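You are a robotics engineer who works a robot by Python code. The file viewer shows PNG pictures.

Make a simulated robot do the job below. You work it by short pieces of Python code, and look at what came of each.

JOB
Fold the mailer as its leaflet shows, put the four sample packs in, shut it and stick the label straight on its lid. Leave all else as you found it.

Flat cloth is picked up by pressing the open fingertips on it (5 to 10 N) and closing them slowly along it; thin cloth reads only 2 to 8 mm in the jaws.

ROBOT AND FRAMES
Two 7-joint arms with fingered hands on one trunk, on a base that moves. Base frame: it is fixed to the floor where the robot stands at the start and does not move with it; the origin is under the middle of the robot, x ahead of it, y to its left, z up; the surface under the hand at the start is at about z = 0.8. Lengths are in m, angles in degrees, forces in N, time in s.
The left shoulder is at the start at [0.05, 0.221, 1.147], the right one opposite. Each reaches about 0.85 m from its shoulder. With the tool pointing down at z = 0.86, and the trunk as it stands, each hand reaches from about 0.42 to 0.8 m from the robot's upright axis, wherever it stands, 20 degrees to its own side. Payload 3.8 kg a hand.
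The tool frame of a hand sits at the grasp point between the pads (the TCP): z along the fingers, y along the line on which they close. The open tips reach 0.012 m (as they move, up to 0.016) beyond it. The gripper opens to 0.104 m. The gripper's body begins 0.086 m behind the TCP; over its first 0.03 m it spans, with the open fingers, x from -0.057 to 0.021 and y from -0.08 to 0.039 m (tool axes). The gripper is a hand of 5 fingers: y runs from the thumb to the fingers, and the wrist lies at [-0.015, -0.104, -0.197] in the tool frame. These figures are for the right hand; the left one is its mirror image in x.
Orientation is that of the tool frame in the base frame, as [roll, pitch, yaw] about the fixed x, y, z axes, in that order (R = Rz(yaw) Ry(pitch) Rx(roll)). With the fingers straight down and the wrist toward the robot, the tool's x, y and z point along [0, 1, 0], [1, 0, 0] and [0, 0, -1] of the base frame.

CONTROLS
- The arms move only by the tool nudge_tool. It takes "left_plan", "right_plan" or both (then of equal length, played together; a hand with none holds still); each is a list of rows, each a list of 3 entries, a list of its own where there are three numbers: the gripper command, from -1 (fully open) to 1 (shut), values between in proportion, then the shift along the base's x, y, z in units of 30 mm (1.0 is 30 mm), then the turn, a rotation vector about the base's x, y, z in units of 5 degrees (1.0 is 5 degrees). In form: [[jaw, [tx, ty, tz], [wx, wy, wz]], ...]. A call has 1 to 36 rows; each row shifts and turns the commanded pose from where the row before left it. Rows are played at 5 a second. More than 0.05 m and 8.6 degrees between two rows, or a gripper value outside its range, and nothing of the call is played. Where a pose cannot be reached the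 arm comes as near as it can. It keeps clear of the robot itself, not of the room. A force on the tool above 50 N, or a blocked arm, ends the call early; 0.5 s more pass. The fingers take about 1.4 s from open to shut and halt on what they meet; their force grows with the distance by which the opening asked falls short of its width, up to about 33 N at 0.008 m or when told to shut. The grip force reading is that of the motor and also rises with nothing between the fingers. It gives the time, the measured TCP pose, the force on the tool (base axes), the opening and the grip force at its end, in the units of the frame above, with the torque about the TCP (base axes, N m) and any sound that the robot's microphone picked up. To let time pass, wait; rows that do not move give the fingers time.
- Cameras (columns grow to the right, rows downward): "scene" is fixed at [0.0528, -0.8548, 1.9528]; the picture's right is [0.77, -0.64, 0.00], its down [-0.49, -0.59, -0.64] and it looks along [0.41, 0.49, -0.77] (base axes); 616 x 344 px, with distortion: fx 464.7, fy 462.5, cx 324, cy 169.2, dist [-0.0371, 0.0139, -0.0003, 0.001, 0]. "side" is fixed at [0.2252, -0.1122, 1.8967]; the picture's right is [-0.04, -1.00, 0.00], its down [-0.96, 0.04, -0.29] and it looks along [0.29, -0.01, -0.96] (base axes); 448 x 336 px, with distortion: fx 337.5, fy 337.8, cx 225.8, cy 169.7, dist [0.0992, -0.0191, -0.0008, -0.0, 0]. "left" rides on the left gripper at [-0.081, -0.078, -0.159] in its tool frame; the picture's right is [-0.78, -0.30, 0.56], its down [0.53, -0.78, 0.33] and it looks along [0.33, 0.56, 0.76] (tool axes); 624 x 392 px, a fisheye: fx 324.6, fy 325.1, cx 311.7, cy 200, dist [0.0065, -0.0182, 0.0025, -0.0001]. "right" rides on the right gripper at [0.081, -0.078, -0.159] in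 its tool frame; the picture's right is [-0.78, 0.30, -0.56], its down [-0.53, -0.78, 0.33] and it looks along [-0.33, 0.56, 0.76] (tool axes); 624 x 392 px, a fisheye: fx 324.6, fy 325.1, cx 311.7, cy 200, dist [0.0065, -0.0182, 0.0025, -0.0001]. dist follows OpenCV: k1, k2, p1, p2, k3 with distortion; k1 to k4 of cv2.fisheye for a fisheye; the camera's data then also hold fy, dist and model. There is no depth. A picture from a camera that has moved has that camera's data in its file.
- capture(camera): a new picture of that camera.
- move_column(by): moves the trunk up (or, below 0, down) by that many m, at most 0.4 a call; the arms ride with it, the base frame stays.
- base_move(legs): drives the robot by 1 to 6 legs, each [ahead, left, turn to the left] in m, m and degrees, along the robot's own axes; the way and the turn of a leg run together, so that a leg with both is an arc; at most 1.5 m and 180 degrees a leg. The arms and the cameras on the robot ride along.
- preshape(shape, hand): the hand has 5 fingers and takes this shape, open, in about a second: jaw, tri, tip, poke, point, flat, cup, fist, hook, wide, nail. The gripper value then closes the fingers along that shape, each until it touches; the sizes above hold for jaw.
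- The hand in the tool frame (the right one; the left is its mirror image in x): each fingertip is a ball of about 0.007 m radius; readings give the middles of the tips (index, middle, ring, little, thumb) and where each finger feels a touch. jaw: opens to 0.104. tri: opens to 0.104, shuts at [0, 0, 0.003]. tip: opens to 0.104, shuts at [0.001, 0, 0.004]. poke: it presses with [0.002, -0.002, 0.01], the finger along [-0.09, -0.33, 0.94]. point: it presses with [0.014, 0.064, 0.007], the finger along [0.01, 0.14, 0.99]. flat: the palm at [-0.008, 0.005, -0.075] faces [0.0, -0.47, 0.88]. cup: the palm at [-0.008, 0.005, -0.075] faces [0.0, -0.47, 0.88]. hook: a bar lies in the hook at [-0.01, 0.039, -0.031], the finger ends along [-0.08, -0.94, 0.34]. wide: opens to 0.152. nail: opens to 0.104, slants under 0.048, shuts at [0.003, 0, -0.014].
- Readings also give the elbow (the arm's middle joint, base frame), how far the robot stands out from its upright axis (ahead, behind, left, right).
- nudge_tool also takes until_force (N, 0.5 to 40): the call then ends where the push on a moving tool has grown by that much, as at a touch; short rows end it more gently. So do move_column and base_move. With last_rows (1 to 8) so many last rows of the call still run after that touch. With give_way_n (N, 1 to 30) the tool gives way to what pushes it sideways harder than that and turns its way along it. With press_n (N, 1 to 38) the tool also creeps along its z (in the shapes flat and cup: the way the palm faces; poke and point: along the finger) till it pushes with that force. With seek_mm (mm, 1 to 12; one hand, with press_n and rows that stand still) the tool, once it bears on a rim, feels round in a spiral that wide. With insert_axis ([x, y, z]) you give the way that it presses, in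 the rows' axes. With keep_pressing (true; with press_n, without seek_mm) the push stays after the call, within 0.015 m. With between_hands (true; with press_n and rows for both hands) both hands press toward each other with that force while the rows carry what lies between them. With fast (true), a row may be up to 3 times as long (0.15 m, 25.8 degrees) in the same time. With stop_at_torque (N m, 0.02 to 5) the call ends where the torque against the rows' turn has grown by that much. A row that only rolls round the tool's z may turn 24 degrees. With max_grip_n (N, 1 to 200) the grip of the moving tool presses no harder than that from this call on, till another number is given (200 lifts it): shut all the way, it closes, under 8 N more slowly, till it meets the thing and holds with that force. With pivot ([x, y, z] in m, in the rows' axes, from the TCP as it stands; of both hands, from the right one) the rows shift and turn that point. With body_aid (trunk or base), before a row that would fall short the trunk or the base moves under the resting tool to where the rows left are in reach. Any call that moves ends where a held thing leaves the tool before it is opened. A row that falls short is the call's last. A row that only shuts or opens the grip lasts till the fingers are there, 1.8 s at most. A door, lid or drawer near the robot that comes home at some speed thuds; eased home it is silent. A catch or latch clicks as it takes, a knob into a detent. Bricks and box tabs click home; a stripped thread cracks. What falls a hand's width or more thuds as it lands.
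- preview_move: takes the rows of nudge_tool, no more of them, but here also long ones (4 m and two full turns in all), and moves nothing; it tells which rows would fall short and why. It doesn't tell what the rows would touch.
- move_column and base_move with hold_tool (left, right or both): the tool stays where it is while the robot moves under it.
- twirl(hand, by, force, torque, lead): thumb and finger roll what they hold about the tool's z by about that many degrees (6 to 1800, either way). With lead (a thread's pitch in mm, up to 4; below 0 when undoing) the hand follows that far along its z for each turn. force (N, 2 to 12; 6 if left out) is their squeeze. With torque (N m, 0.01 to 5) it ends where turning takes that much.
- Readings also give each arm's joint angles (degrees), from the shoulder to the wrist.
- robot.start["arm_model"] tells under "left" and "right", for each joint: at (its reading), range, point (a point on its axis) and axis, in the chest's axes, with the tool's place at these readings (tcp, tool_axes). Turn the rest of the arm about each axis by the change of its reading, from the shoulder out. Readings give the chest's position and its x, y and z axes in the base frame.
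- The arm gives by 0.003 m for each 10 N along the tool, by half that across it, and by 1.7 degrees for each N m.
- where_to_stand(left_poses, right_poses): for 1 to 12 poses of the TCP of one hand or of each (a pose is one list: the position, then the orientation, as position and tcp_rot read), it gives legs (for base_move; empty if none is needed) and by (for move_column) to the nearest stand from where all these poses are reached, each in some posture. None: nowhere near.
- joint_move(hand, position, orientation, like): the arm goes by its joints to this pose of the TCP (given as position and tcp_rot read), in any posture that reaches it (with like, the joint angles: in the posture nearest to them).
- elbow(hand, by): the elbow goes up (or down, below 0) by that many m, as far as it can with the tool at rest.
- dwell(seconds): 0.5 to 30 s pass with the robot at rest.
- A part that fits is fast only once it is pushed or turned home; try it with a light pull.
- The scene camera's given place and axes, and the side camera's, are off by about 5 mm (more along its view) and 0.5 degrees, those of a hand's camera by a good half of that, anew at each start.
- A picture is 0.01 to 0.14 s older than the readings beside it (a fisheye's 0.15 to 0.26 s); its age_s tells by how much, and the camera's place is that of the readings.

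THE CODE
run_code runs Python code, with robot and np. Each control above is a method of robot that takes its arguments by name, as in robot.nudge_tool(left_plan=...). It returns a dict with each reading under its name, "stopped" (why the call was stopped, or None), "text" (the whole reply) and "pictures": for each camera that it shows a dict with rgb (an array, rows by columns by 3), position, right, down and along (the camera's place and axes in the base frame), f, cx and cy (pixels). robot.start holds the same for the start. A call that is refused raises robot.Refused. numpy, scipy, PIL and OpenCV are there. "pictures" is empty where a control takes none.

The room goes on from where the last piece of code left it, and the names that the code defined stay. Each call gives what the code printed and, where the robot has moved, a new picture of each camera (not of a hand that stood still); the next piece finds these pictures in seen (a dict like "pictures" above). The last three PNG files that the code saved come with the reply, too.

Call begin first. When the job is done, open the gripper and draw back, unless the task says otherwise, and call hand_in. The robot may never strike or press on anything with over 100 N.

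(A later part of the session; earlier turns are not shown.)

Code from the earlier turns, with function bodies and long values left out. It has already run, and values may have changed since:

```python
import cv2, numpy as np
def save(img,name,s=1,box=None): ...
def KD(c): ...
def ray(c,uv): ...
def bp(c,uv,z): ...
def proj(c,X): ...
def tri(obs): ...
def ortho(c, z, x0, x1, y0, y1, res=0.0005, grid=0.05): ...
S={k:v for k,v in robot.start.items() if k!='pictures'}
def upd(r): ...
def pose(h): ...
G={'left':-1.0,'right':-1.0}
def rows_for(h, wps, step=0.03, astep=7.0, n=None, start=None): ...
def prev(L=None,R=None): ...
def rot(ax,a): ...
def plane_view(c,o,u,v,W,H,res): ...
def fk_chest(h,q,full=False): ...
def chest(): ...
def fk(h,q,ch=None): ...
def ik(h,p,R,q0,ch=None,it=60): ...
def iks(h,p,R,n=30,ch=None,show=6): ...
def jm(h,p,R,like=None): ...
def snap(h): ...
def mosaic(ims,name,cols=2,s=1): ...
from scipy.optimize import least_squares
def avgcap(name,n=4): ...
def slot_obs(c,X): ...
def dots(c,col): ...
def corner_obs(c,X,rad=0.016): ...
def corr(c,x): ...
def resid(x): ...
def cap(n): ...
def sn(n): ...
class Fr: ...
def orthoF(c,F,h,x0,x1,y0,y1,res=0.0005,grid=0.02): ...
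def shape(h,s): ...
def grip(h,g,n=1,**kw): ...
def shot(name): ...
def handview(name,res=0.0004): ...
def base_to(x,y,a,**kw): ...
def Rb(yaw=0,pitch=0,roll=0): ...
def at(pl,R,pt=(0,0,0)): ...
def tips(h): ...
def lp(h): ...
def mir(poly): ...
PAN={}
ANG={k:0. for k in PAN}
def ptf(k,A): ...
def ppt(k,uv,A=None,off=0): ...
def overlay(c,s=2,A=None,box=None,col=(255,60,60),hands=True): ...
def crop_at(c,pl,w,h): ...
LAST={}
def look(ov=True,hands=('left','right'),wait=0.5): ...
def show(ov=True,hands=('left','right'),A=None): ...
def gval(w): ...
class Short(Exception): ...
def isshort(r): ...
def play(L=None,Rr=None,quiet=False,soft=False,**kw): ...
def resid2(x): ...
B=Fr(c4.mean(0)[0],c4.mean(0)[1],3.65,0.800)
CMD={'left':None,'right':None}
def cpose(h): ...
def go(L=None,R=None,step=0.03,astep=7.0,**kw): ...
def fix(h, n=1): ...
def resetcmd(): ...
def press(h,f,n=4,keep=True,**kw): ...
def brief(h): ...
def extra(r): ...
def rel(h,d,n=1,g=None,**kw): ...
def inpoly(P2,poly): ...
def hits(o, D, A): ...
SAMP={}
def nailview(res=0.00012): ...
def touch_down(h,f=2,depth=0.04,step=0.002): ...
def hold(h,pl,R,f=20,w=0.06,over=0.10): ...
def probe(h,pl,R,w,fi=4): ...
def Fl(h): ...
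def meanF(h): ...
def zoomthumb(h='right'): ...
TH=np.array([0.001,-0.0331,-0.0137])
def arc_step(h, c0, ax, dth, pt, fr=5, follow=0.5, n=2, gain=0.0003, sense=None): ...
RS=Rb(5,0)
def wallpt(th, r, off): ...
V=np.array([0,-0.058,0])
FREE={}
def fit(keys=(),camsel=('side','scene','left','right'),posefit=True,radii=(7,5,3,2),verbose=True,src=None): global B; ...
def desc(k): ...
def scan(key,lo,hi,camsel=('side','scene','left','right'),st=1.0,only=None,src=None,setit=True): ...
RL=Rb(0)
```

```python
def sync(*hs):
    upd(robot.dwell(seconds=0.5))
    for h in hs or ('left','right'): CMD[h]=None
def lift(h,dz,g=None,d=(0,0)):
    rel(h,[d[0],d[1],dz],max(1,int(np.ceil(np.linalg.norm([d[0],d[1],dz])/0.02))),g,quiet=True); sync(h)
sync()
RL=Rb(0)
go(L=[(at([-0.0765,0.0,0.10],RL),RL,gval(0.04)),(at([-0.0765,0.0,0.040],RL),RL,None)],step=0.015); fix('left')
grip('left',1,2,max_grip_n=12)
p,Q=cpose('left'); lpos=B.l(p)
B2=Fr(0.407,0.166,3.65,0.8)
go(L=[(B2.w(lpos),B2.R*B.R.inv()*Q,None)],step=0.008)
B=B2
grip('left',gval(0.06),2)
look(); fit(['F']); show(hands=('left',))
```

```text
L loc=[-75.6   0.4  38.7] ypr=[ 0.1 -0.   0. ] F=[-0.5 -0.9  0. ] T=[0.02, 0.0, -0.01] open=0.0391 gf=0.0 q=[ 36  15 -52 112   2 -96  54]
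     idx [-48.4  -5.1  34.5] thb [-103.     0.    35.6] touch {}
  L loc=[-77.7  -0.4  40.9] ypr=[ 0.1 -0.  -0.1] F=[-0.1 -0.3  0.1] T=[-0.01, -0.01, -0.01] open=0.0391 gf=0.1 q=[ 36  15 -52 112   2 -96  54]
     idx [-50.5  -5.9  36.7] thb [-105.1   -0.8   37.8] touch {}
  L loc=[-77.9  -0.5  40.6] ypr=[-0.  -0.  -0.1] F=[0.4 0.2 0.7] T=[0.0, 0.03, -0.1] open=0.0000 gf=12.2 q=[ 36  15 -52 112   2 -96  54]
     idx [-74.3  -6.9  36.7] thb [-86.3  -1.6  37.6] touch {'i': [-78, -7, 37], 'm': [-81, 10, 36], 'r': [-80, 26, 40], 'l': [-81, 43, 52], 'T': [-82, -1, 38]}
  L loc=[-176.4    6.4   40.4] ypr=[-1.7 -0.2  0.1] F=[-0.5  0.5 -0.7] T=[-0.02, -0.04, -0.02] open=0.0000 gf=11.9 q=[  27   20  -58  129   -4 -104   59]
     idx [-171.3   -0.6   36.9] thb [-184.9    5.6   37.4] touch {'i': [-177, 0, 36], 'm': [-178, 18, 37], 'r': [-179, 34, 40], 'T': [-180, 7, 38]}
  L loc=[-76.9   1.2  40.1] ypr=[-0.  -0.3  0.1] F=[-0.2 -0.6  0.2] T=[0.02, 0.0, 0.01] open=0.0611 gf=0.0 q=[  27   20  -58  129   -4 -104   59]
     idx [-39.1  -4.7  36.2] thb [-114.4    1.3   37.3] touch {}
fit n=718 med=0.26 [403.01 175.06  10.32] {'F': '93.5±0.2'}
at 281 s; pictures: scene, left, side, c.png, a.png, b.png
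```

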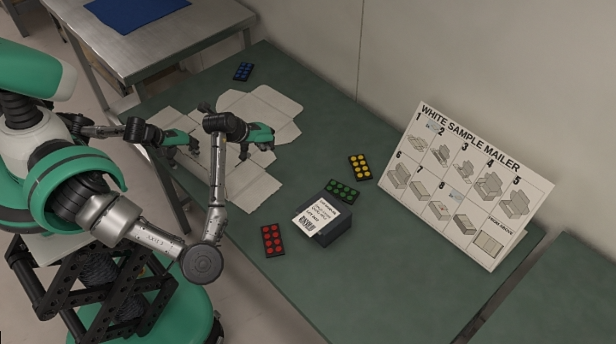

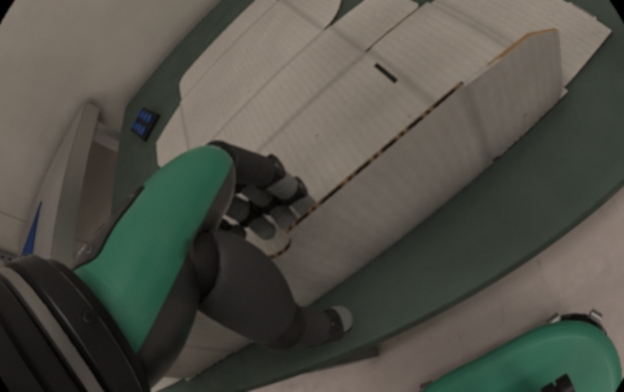

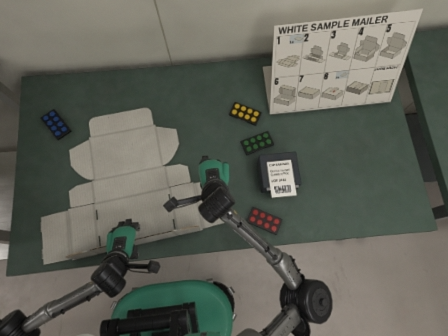

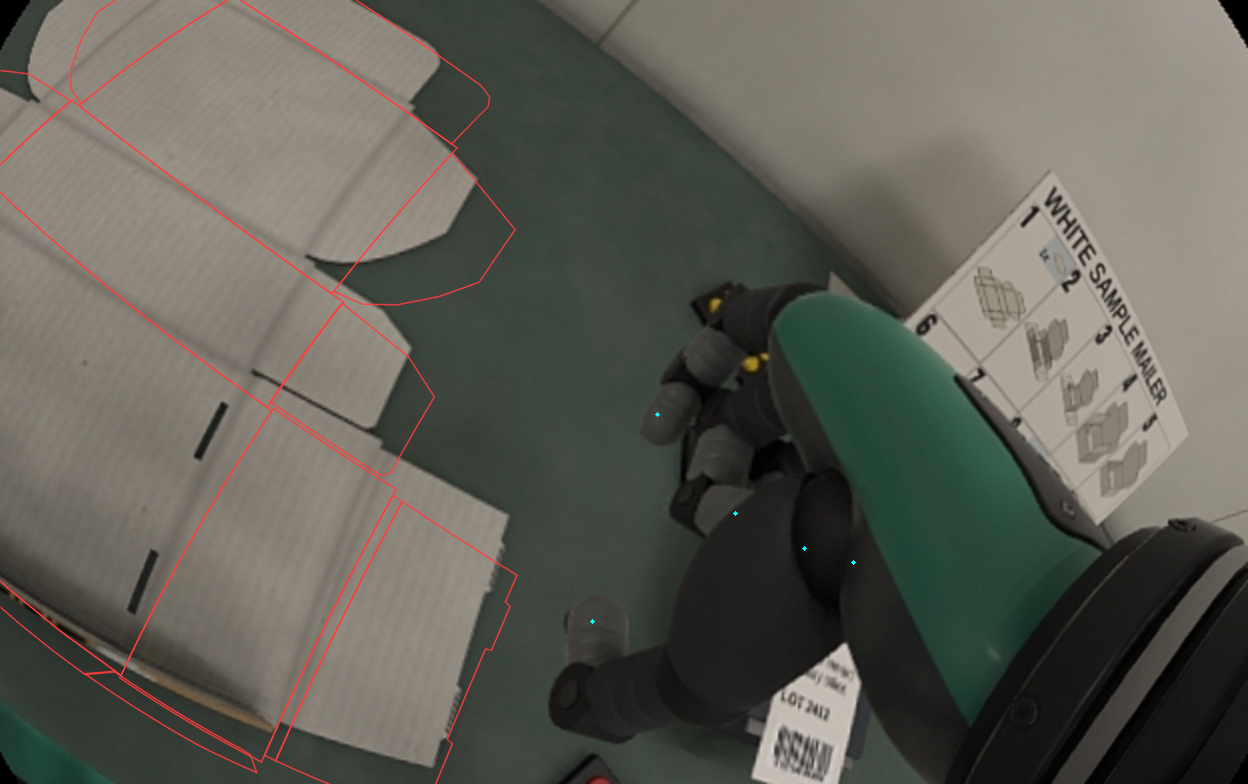

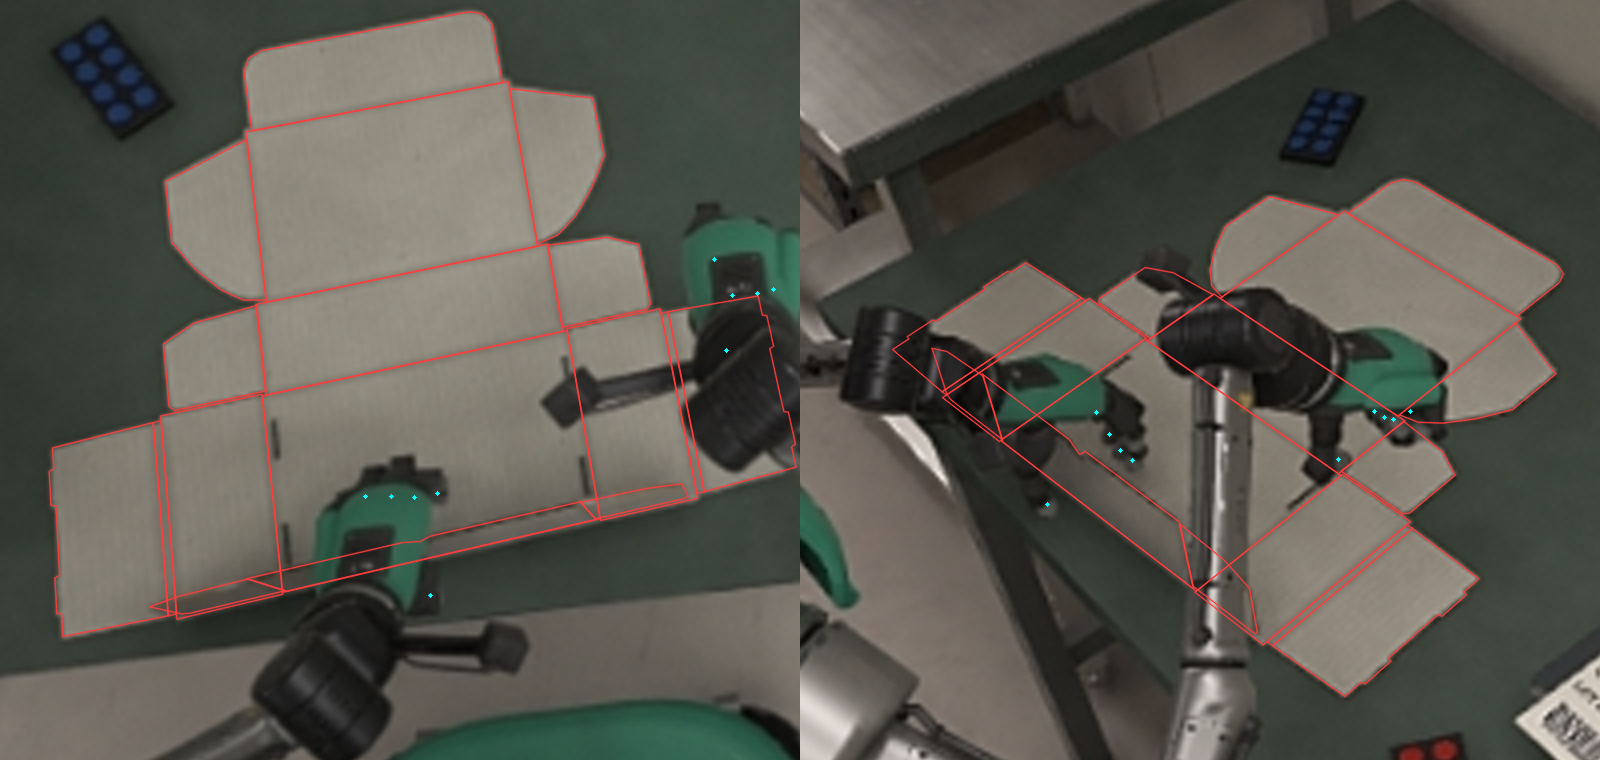

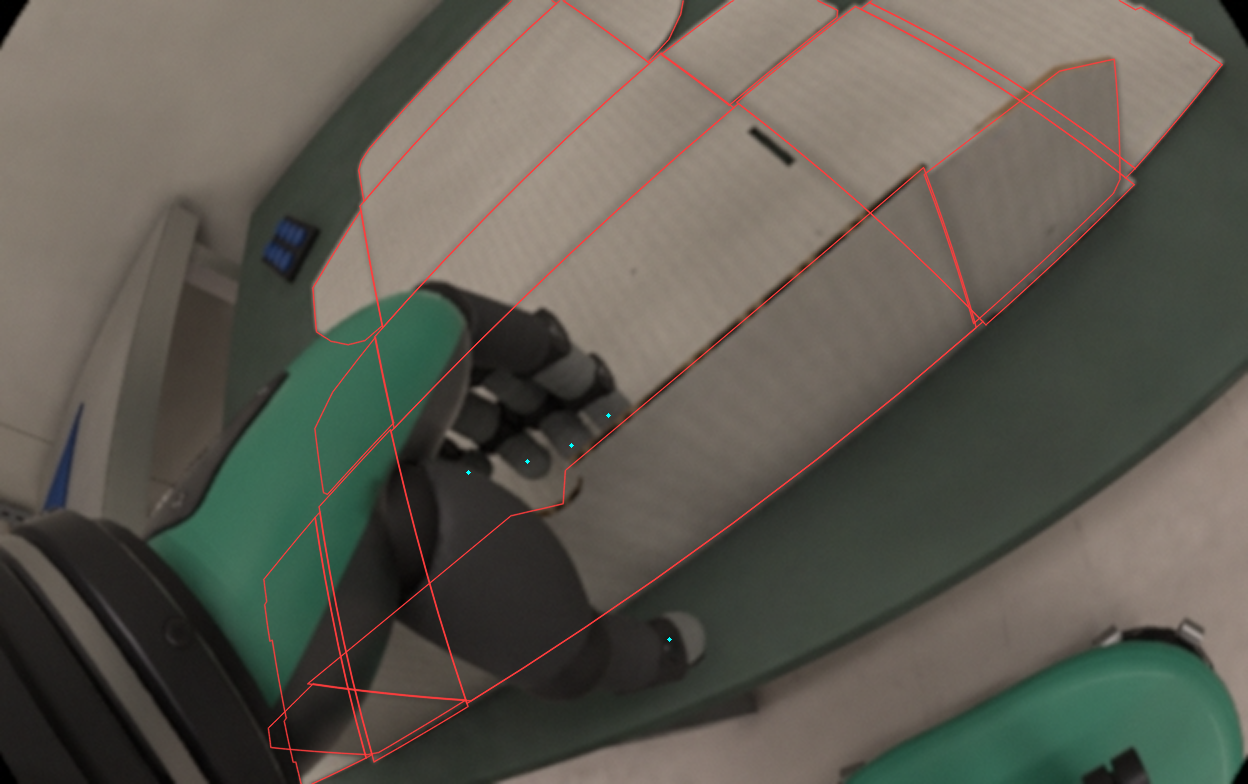

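```python
sync()
grip('left',1,2,max_grip_n=12)
p,Q=cpose('left'); lpos=B.l(p)
B2=Fr(0.405,0.166,3.0,0.8)
go(L=[(B2.w(lpos),B2.R*B.R.inv()*Q,None,8)])
B=B2
grip('left',gval(0.06),2); lift('left',0.05)
look(); fit(['F'])
RL=Rb(0)
go(L=[(at([-0.080,0.0,0.09],RL),RL,gval(0.095)),(at([-0.080,0.0,0.028],RL),RL,None)],step=0.015); sync()
touch_down('left',3,0.02,0.002); press('left',20,8)
look(); fit(['F']); show(hands=('left',))
```

```text
L loc=[-73.9   0.5  39.9] ypr=[-6.7 -0.3  0.1] F=[-0.6 -0.2  0.1] T=[-0.02, 0.01, -0.01] open=0.0000 gf=11.8 q=[  27   20  -58  129   -4 -104   59]
     idx [-70.3  -5.9  36.3] thb [-83.6   1.8  36.8] touch {'i': [-76, -5, 36], 'm': [-75, 11, 37], 'r': [-74, 27, 39], 'T': [-78, 1, 38]}
  L loc=[-71.8  -2.3  40.2] ypr=[-13.7  -0.3   0.2] F=[-0.6  1.5  0.9] T=[-0.01, 0.01, 0.06] open=0.0000 gf=12.0 q=[ 28  22 -57 130   0 -99  54]
     idx [-67.8  -9.9  36.5] thb [-81.7  -0.8  36.6] touch {'i': [-74, -9, 36], 'm': [-73, 8, 37], 'T': [-76, 0, 37]}
  L loc=[-72.2  -2.3  39.9] ypr=[-6.5 -0.2  0.1] F=[0.3 0.2 0.5] T=[0.0, 0.02, 0.02] open=0.0593 gf=0.1 q=[ 28  22 -57 130   0 -99  54]
     idx [-35.8 -12.4  35.6] thb [-110.2    1.8   36.9] touch {}
fit n=777 med=0.26 [403.   173.98  10.55] {'F': '95.5±0.2'}
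  L loc=[-78.   -0.6  30.3] ypr=[0.1 0.3 0.1] F=[-0.1  0.4 -0.2] T=[-0.02, 0.01, -0.02] open=0.0961 gf=0.0 q=[  16   11  -53  127  -19 -103   54]
     idx [-24.3  -6.8  26. ] thb [-131.8   -0.2   26.4] touch {}
  STOPPED stopped in row 10 (left hand): the force on the tool changed by as much as was asked; the 
  L loc=[-79.2  -1.7  12.8] ypr=[ 0.3  2.8 -0.1] F=[-3.3  2.3 20. ] T=[0.42, -1.07, 0.15] open=0.0962 gf=0.0 q=[ 14  13 -55 125 -22 -99  57]
     idx [-25.4  -7.7  10.8] thb [-132.8   -1.5    6.6] touch {'m': [-22, 9, 4]}
fit n=697 med=0.22 [403.23 174.13  10.65] {'F': '94.1±0.2'}
at 297 s; pictures: scene, left, side, c.png, a.png, b.png
```

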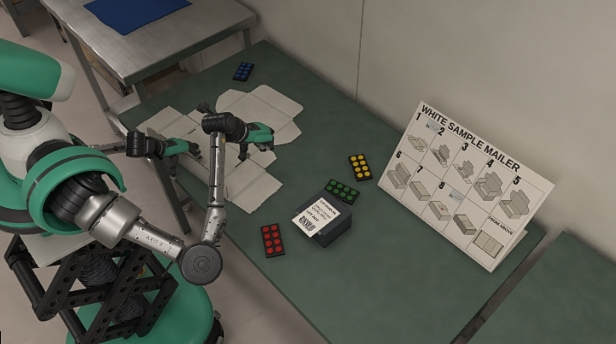

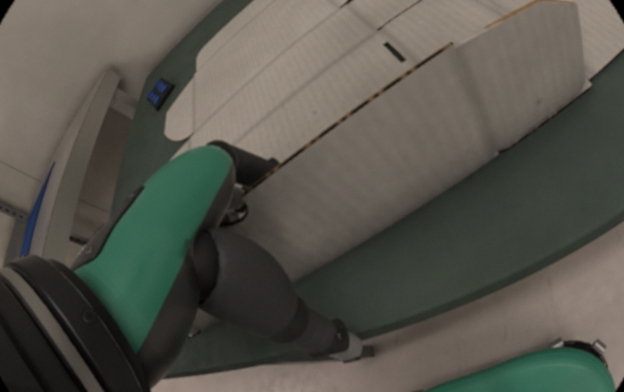

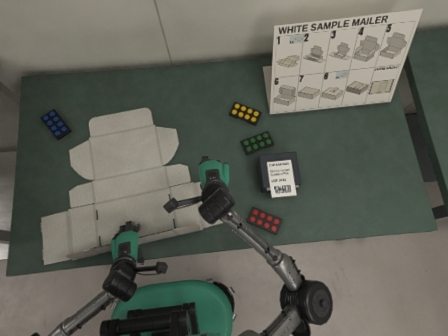

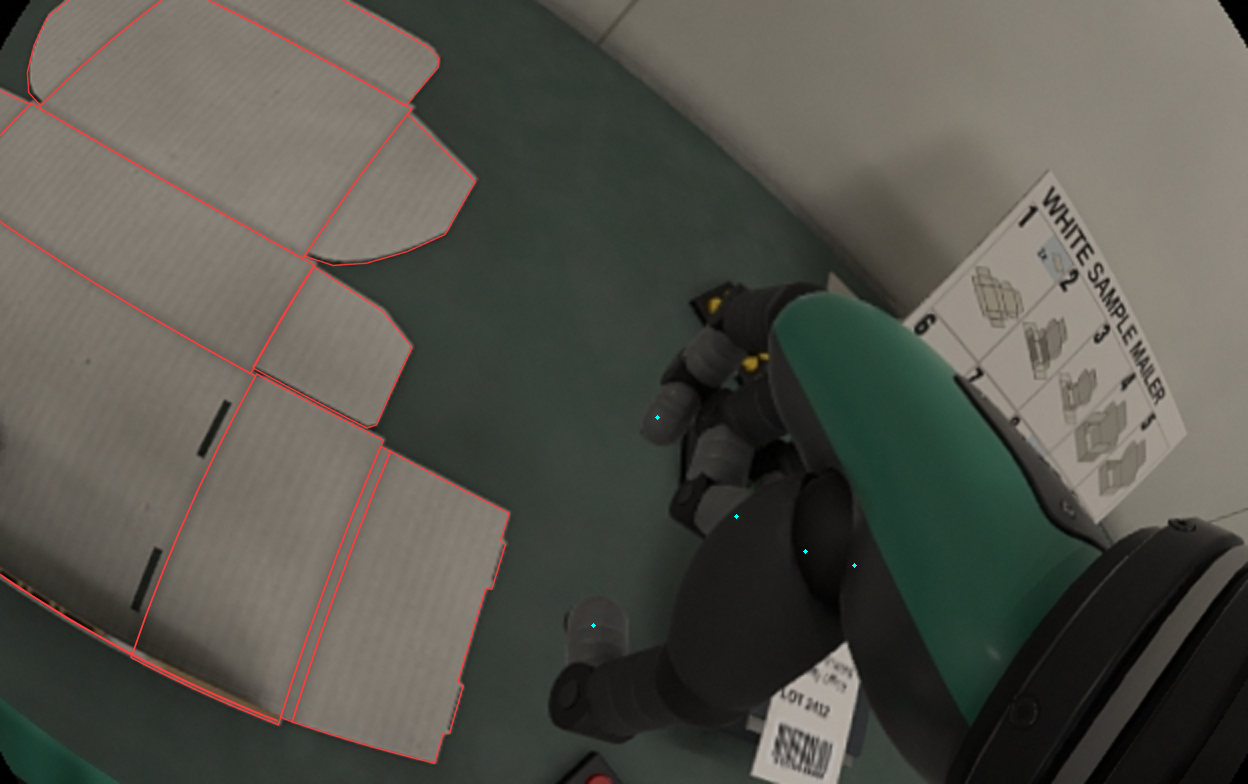

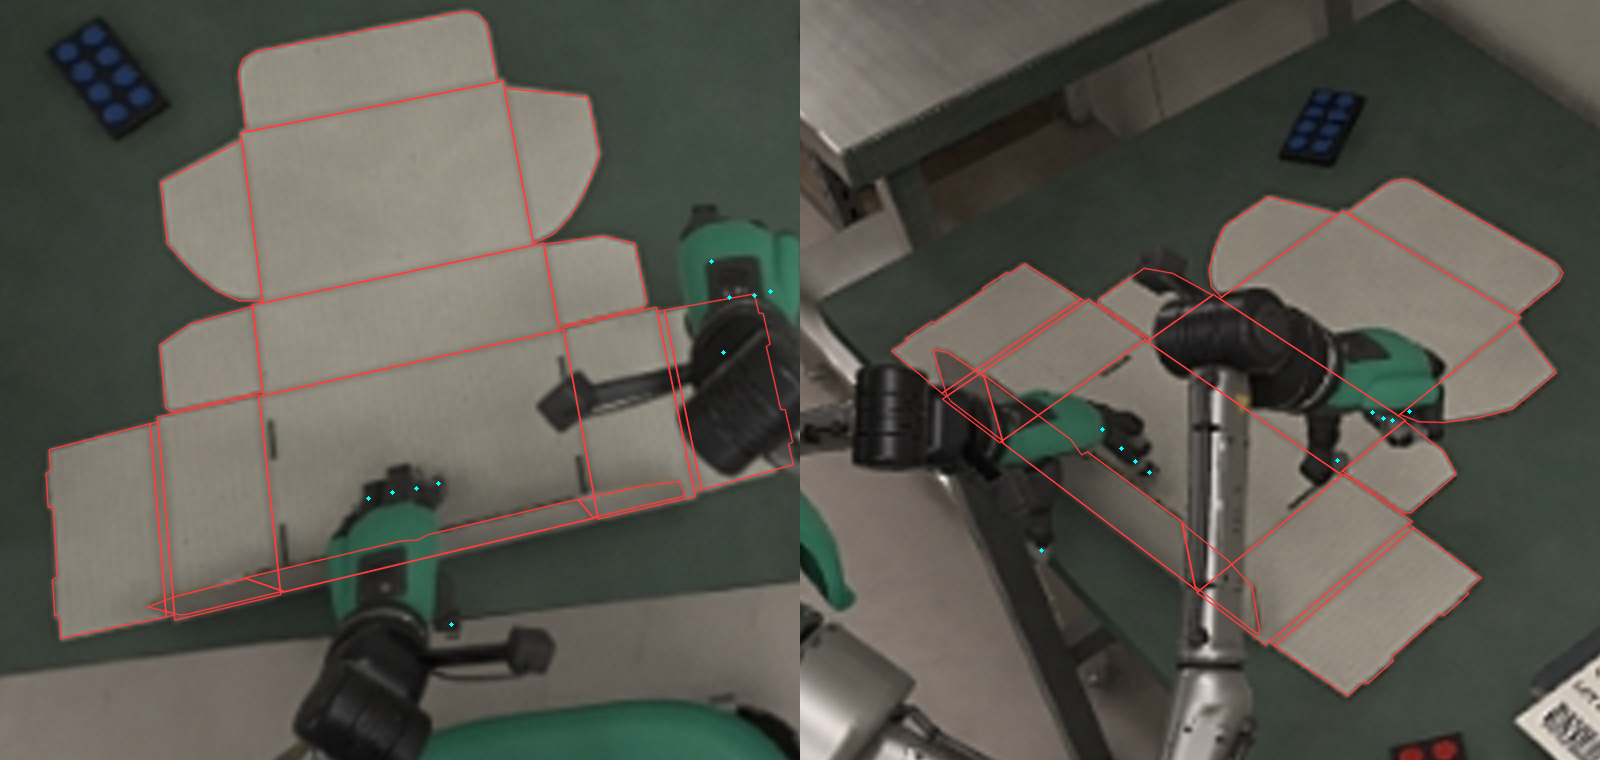

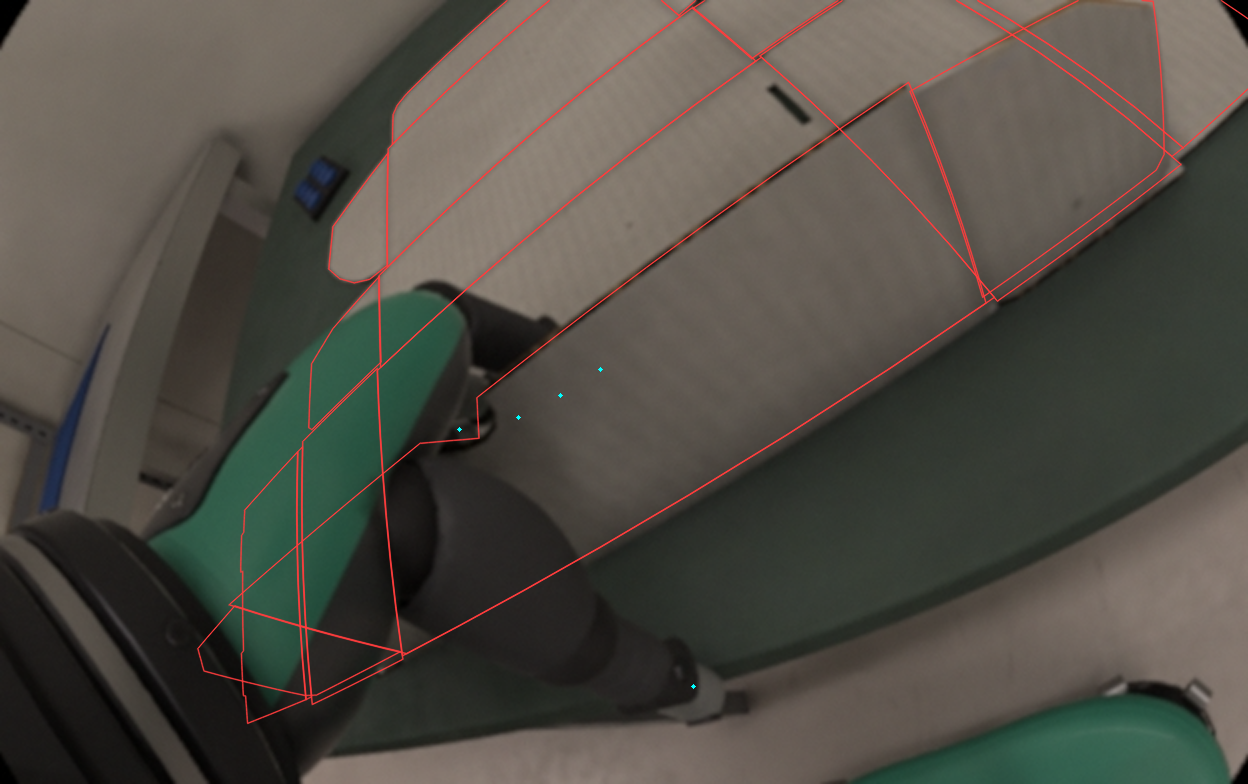

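```python
c=sn('scene')
save(c['rgb'],'a.png',4,(0,80,300,344))
yR=S['robot x, y, heading'][1]
for uv in [(85,215),(130,222),(140,250),(180,290),(100,235)]:
    d=ray(c,uv)[0]
    print(uv,[np.round(c['position']+d*((yy-c['position'][1])/d[1]),3).tolist() for yy in (yR-0.12,yR-0.17)])
save(sn('side')['rgb'],'b.png',4,(60,220,300,336))
print(S['robot x, y, heading'],S['stands out'])
```

```text
(85, 215) [[0.007, 0.015, 0.994], [0.01, -0.035, 1.049]]
(130, 222) [[0.09, 0.015, 0.882], [0.088, -0.035, 0.943]]
(140, 250) [[0.075, 0.015, 0.745], [0.074, -0.035, 0.814]]
(180, 290) [[0.119, 0.015, 0.41], [0.116, -0.035, 0.498]]
(100, 235) [[0.009, 0.015, 0.897], [0.012, -0.035, 0.958]]
[-0.0339, 0.1354, 3.9] [0.555, 0.362, 0.356, 0.525]
at 297 s; pictures: a.png, b.png
```

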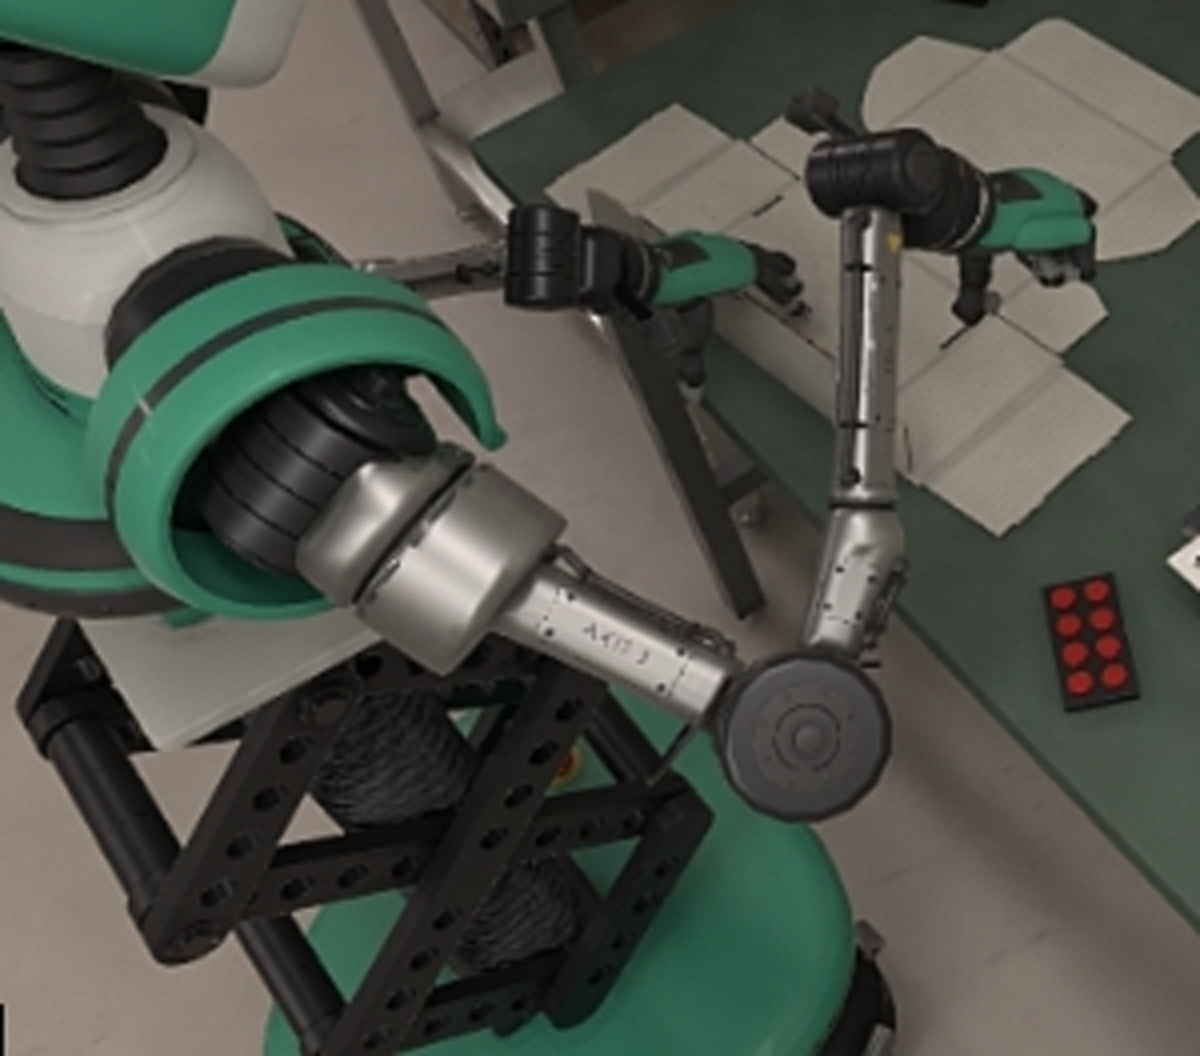

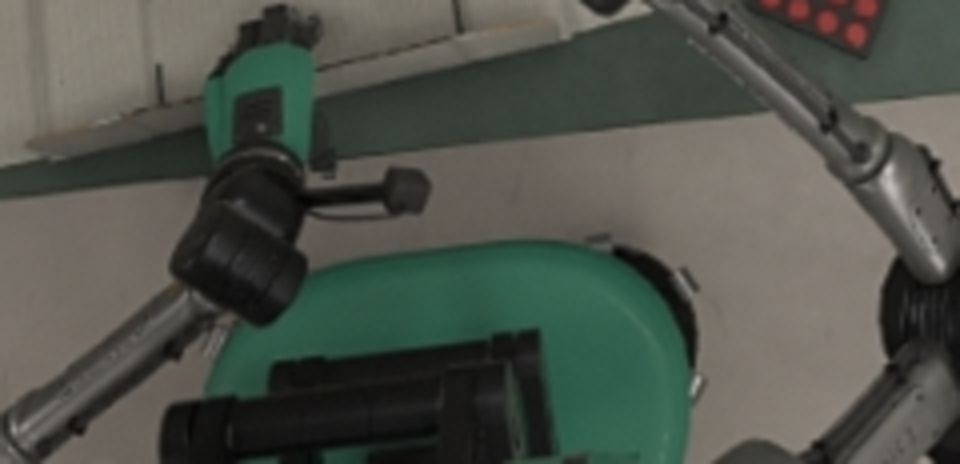

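```python
lift('left',0.13)
RL=Rb(-70)
go(L=[(at([0.0,0.05,0.15],RL),RL,gval(0.06))],quiet=True)
base_to(0.0,0.095,12); sync()
look(); fit(['F'])
hold('left',[0.0,0.02],RL,25,w=0.07,over=0.14)
RS=Rb(-19,-6); IX=np.array([0.0007,0.0315,-0.0125])
go(R=[(at([0.20,-0.20,0.15],RS,IX),RS,gval(0.05)),(at([0.325,-0.140,0.05],RS,IX),RS,None)]); sync('right')
TH0=TH.copy(); TH=IX
probe('right',[0.325,-0.140],RS,0.050,0)
probe('right',[0.325,-0.140],RS,0.053,0)
TH=TH0
look(); fit(['F']); show(hands=('right',))
```

```text
base [0.0046, 0.1, 12.0]
fit n=813 med=0.22 [402.66 174.41  10.62] {'F': '95.5±0.2'}
  STOPPED stopped in row 5 (left hand): the force on the tool changed by as much as was asked; the c
  L loc=[ 1.7 18.4 14.1] ypr=[-69.8   0.7   0.7] F=[-0.9  3.6 25.5] T=[0.03, -0.02, 0.01] open=0.0690 gf=0.0 q=[ 22  19 -31 114  44 -82 -29]
     idx [ 10.5 -22.5  11. ] thb [-13.8  60.7  10.7] touch {'i': [8, -28, 3], 'm': [24, -17, 2], 'T': [-19, 65, 3]}
  R loc=[ 293.6 -129.    39.8] ypr=[-19.1  -6.3   0. ] F=[ 0.5 -0.1  0. ] T=[0.0, 0.0, -0.01] open=0.0502 gf=0.0 q=[ 67   9 -43  49  19 -74  46]
     idx [ 326.1 -138.8   47.9] thb [ 264.1 -118.2   56.2] touch {}
  STOPPED stopped in row 13 (right hand): the force on the tool changed by as much as was asked; the
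0.05 0.0502 [0.0014, 0.0323, -0.0122] [-1.6  4.1 -7.7  8.3 14.8] 4 [-0.2, 0.7, 2.8]
  STOPPED stopped in row 9 (right hand): the force on the tool changed by as much as was asked; the 
0.053 0.0538 [0.0003, 0.0333, -0.0081] [-1.8  4.2 -7.5  7.  15.5] 4 [0.5, -0.1, 4.1]
fit n=552 med=0.22 [402.8  173.69  10.6 ] {'F': '95.1±0.2'}
at 330 s; pictures: scene, right, left, side, c.png, a.png, b.png
```

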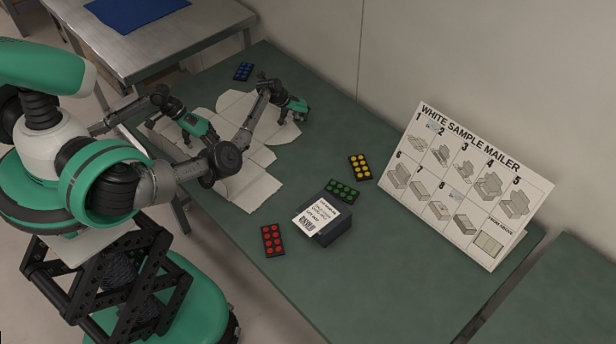

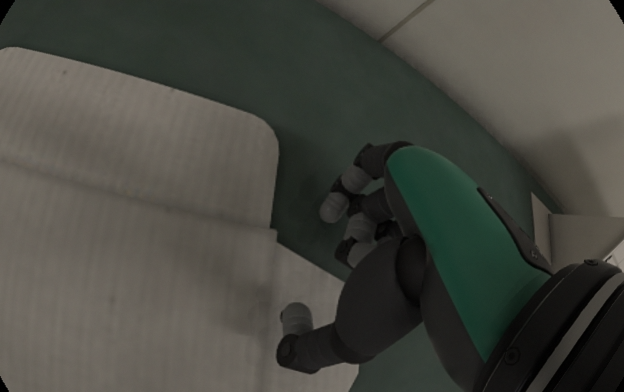

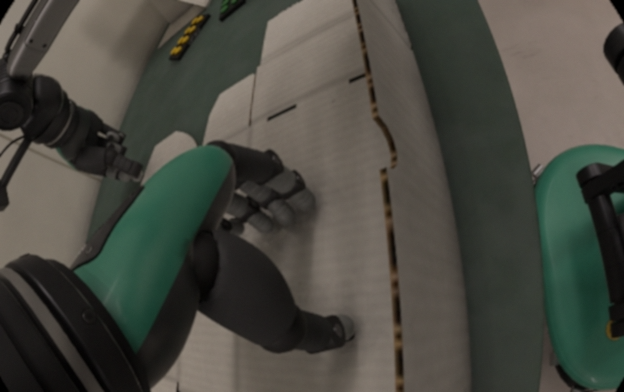

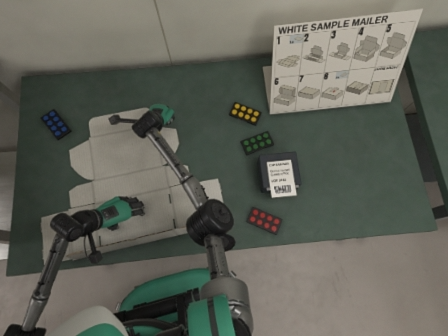

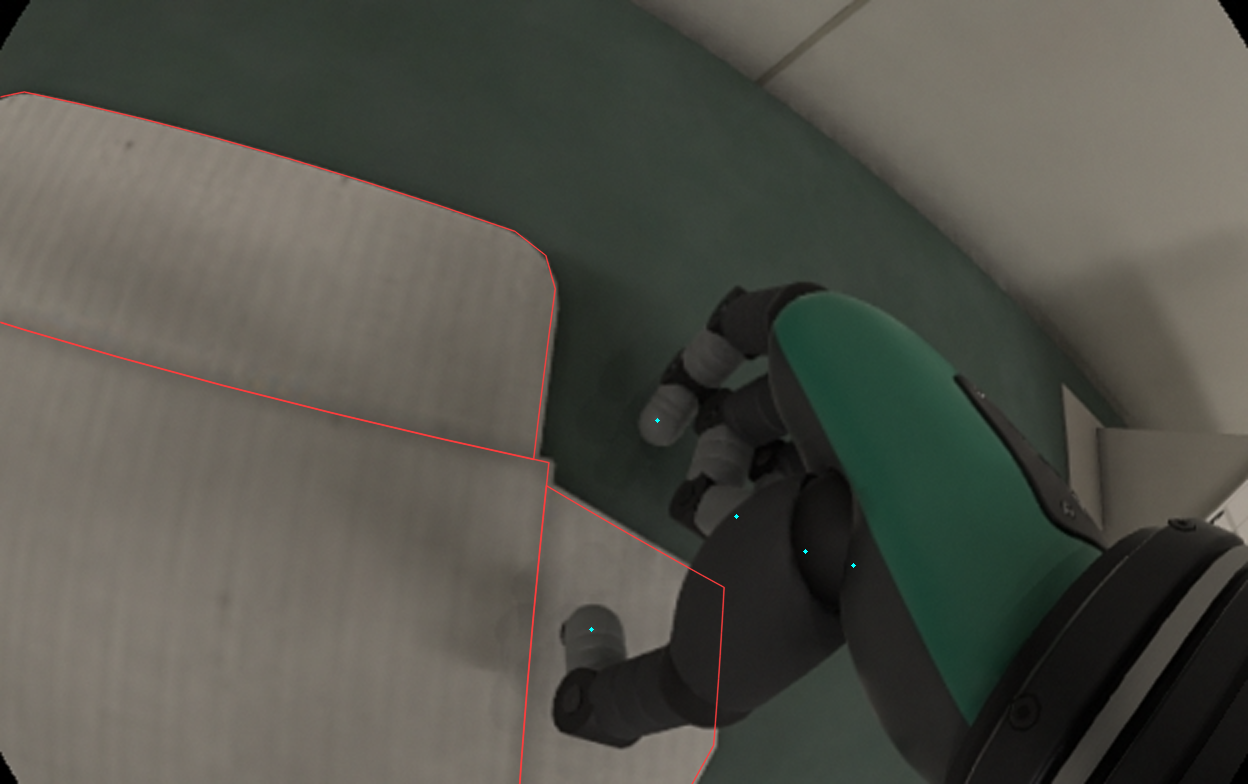

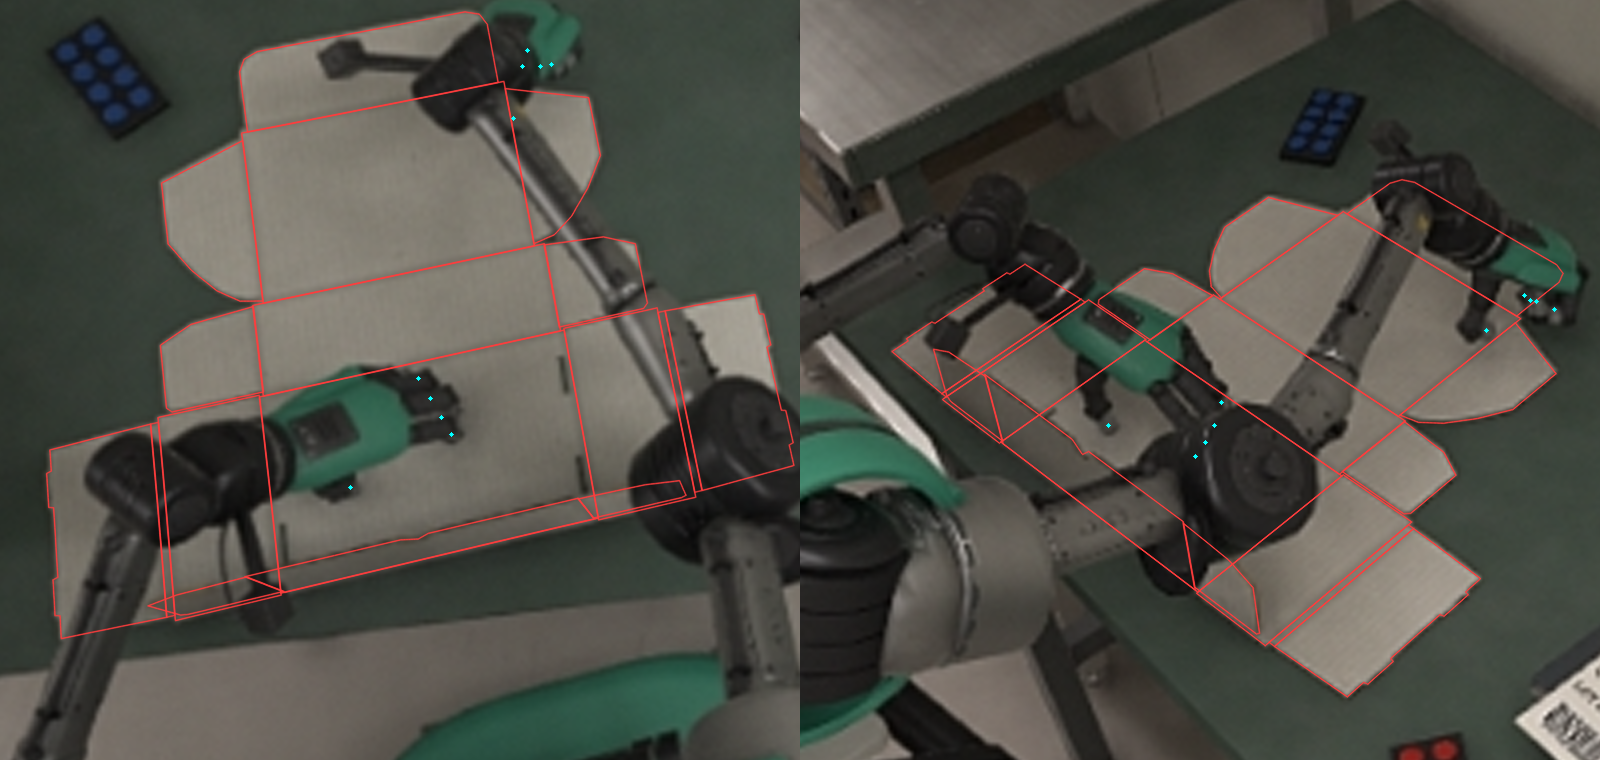

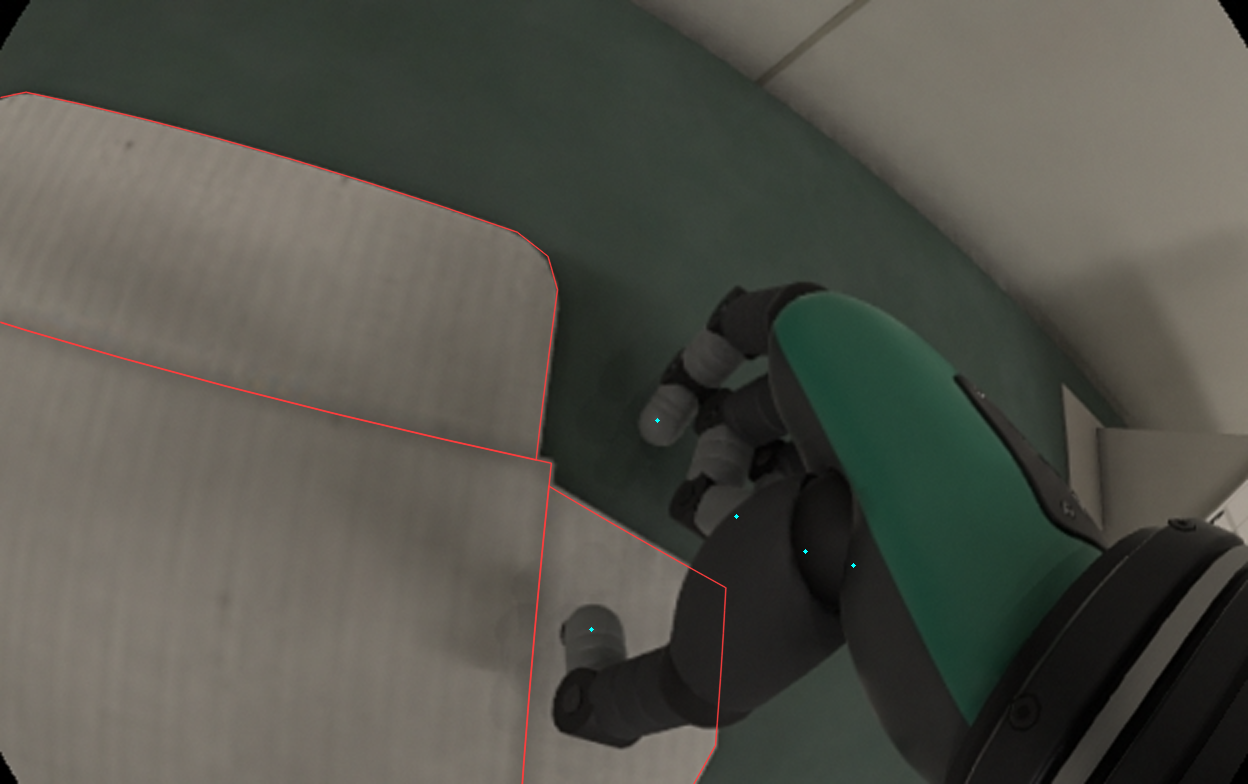

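```python
RS=Rb(28,-5); IX=np.array([0.0014,0.0323,-0.0122])
sync('right')
nrm=np.array([-0.944,0.329,0]); ep=np.array([0.2955,-0.1335,0])
go(R=[(at(ep-nrm*0.018+[0,0,0.03],RS,IX),RS,gval(0.050))],quiet=True); grip('right',G['right'],2,quiet=True)
go(R=[(at(ep-nrm*0.015+[0,0,0.014],RS,IX),RS,None)],quiet=True)
touch_down('right',2,0.012,0.001); press('right',3,3,keep=False)
ims=[]
for i in range(8):
    r=rel('right',nrm*0.0025,2,press_n=3)
    if Fl('right')@nrm<-5.5: break
ims.append(zoomthumb())
for i in range(7):
    F=meanF('right')
    du=np.clip((7+F@nrm)*0.0003,-0.001,0.001)
    r=rel('right',nrm*du+[0,0,0.002],2)
    ims.append(zoomthumb())
    if Fl('right')@nrm>-2: break
mosaic(ims[-6:],'a.png',3)
```

```text
STOPPED stopped in row 10 (right hand): the force on the tool changed by as much as was asked; the
  R loc=[ 281.1 -156.3   -1.4] ypr=[28.1 -4.7 -0.2] F=[-0.8 -0.8  3.5] T=[0.05, -0.05, 0.04] open=0.0500 gf=0.0 q=[ 61  17 -38  48  46 -60 -14]
     idx [ 310.1 -140.8    8.8] thb [ 254.  -170.8   15.2] touch {'i': [305, -138, 0]}
  R loc=[ 279.  -153.5   -2.6] ypr=[28.  -4.9 -0.3] F=[ 0.6 -0.4  2. ] T=[0.02, -0.05, 0.0] open=0.0496 gf=0.0 q=[ 61  17 -38  50  46 -61 -14]
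     idx [ 308.6 -137.2    6.5] thb [ 251.9 -168.    14.1] touch {'i': [305, -135, 0]}
  R loc=[ 277.2 -154.2   -2.5] ypr=[28.  -4.8 -0.3] F=[ 2.4 -0.6  3.3] T=[0.08, -0.07, -0.03] open=0.0496 gf=0.0 q=[ 60  18 -38  51  46 -61 -13]
     idx [ 305.7 -138.6    7. ] thb [ 250.1 -168.6   14.1] touch {'i': [301, -136, -1]}
  R loc=[ 273.2 -152.7   -1.7] ypr=[27.8 -4.8 -0.2] F=[ 0.5 -0.3  3. ] T=[0.05, -0.05, -0.04] open=0.0495 gf=0.1 q=[ 60  18 -38  52  46 -61 -12]
     idx [ 302.1 -137.     7.5] thb [ 246.  -167.1   14.9] touch {'i': [298, -136, 1]}
  R loc=[ 272.  -152.2   -0.2] ypr=[27.8 -4.8 -0.2] F=[ 1.4 -1.2  2.6] T=[0.03, -0.02, -0.05] open=0.0496 gf=0.1 q=[ 59  18 -38  53  45 -62 -12]
     idx [ 301.5 -136.4    9.9] thb [ 244.9 -166.6   16.4] touch {'i': [297, -134, 2]}
  R loc=[ 271.4 -152.4   -1.4] ypr=[27.6 -4.8 -0.1] F=[ 3.4 -3.   3.4] T=[0.11, -0.08, -0.14] open=0.0501 gf=0.1 q=[ 59  18 -38  54  45 -62 -11]
     idx [ 301.7 -137.2    8.4] thb [ 244.2 -166.7   15.2] touch {'i': [298, -134, 1]}
  R loc=[ 270.1 -151.6   -1.7] ypr=[27.3 -4.6 -0.2] F=[ 6.4 -4.9  3.4] T=[0.12, -0.1, -0.25] open=0.0501 gf=0.0 q=[ 58  19 -38  55  45 -62 -10]
     idx [ 301.1 -135.4    7.2] thb [ 242.8 -165.7   14.8] touch {'i': [298, -134, -1]}
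  R loc=[ 271.5 -151.8   -1.1] ypr=[27.6 -4.9 -0.5] F=[ 9.1 -4.6  0.2] T=[0.02, -0.01, -0.26] open=0.0503 gf=0.1 q=[ 59  18 -38  54  45 -62 -11]
     idx [ 301.1 -136.4    7.6] thb [ 244.3 -166.    15.6] touch {'i': [297, -134, 1]}
  R loc=[ 271.8 -152.    -0.4] ypr=[27.7 -4.9 -0.5] F=[ 8.4 -3.4 -0.4] T=[-0.05, 0.01, -0.25] open=0.0496 gf=0.1 q=[ 59  18 -38  55  45 -62 -11]
     idx [ 301.7 -136.2    9.4] thb [ 244.6 -166.2   16.3] touch {'i': [296, -134, 2]}
  R loc=[ 271.1 -152.4    3.5] ypr=[27.6 -4.9 -0.5] F=[ 9.6 -2.5 -1. ] T=[0.02, 0.03, -0.21] open=0.0496 gf=0.0 q=[ 59  19 -38  55  45 -62 -10]
     idx [ 300.4 -136.8   13.9] thb [ 243.9 -166.5   20.2] touch {'i': [296, -135, 6]}
  R loc=[ 272.3 -153.1    4.8] ypr=[27.7 -4.9 -0.5] F=[ 8.  -2.   0.2] T=[-0.02, 0.04, -0.15] open=0.0497 gf=0.1 q=[ 59  19 -38  55  45 -63 -11]
     idx [ 299.8 -137.2   14.5] thb [ 245.1 -167.3   21.5] touch {'i': [297, -136, 8]}
  R loc=[ 272.7 -153.     8.5] ypr=[27.9 -4.9  0. ] F=[ 7.3 -2.4 -0.2] T=[0.01, 0.02, -0.21] open=0.0497 gf=0.0 q=[ 59  19 -37  55  45 -63 -11]
     idx [ 300.2 -137.1   18.2] thb [ 245.6 -167.4   25.2] touch {'i': [296, -136, 11]}
  R loc=[ 272.6 -153.6   10.1] ypr=[27.8 -5.  -0.1] F=[ 5.8 -3.2 -0.1] T=[0.03, 0.02, -0.16] open=0.0496 gf=0.1 q=[ 59  19 -37  55  45 -63 -11]
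     idx [ 300.7 -138.1   20.5] thb [ 245.5 -167.9   26.8] touch {'i': [297, -137, 13]}
  R loc=[ 272.1 -152.9   10.5] ypr=[27.8 -4.9 -0.1] F=[ 6.  -3.5  0.1] T=[0.0, 0.0, -0.17] open=0.0498 gf=0.1 q=[ 60  19 -37  55  45 -64 -11]
     idx [ 300.8 -136.6   20.4] thb [ 245.  -167.2   27.2] touch {'i': [296, -136, 14]}
at 351 s; pictures: scene, right, side, a.png
```

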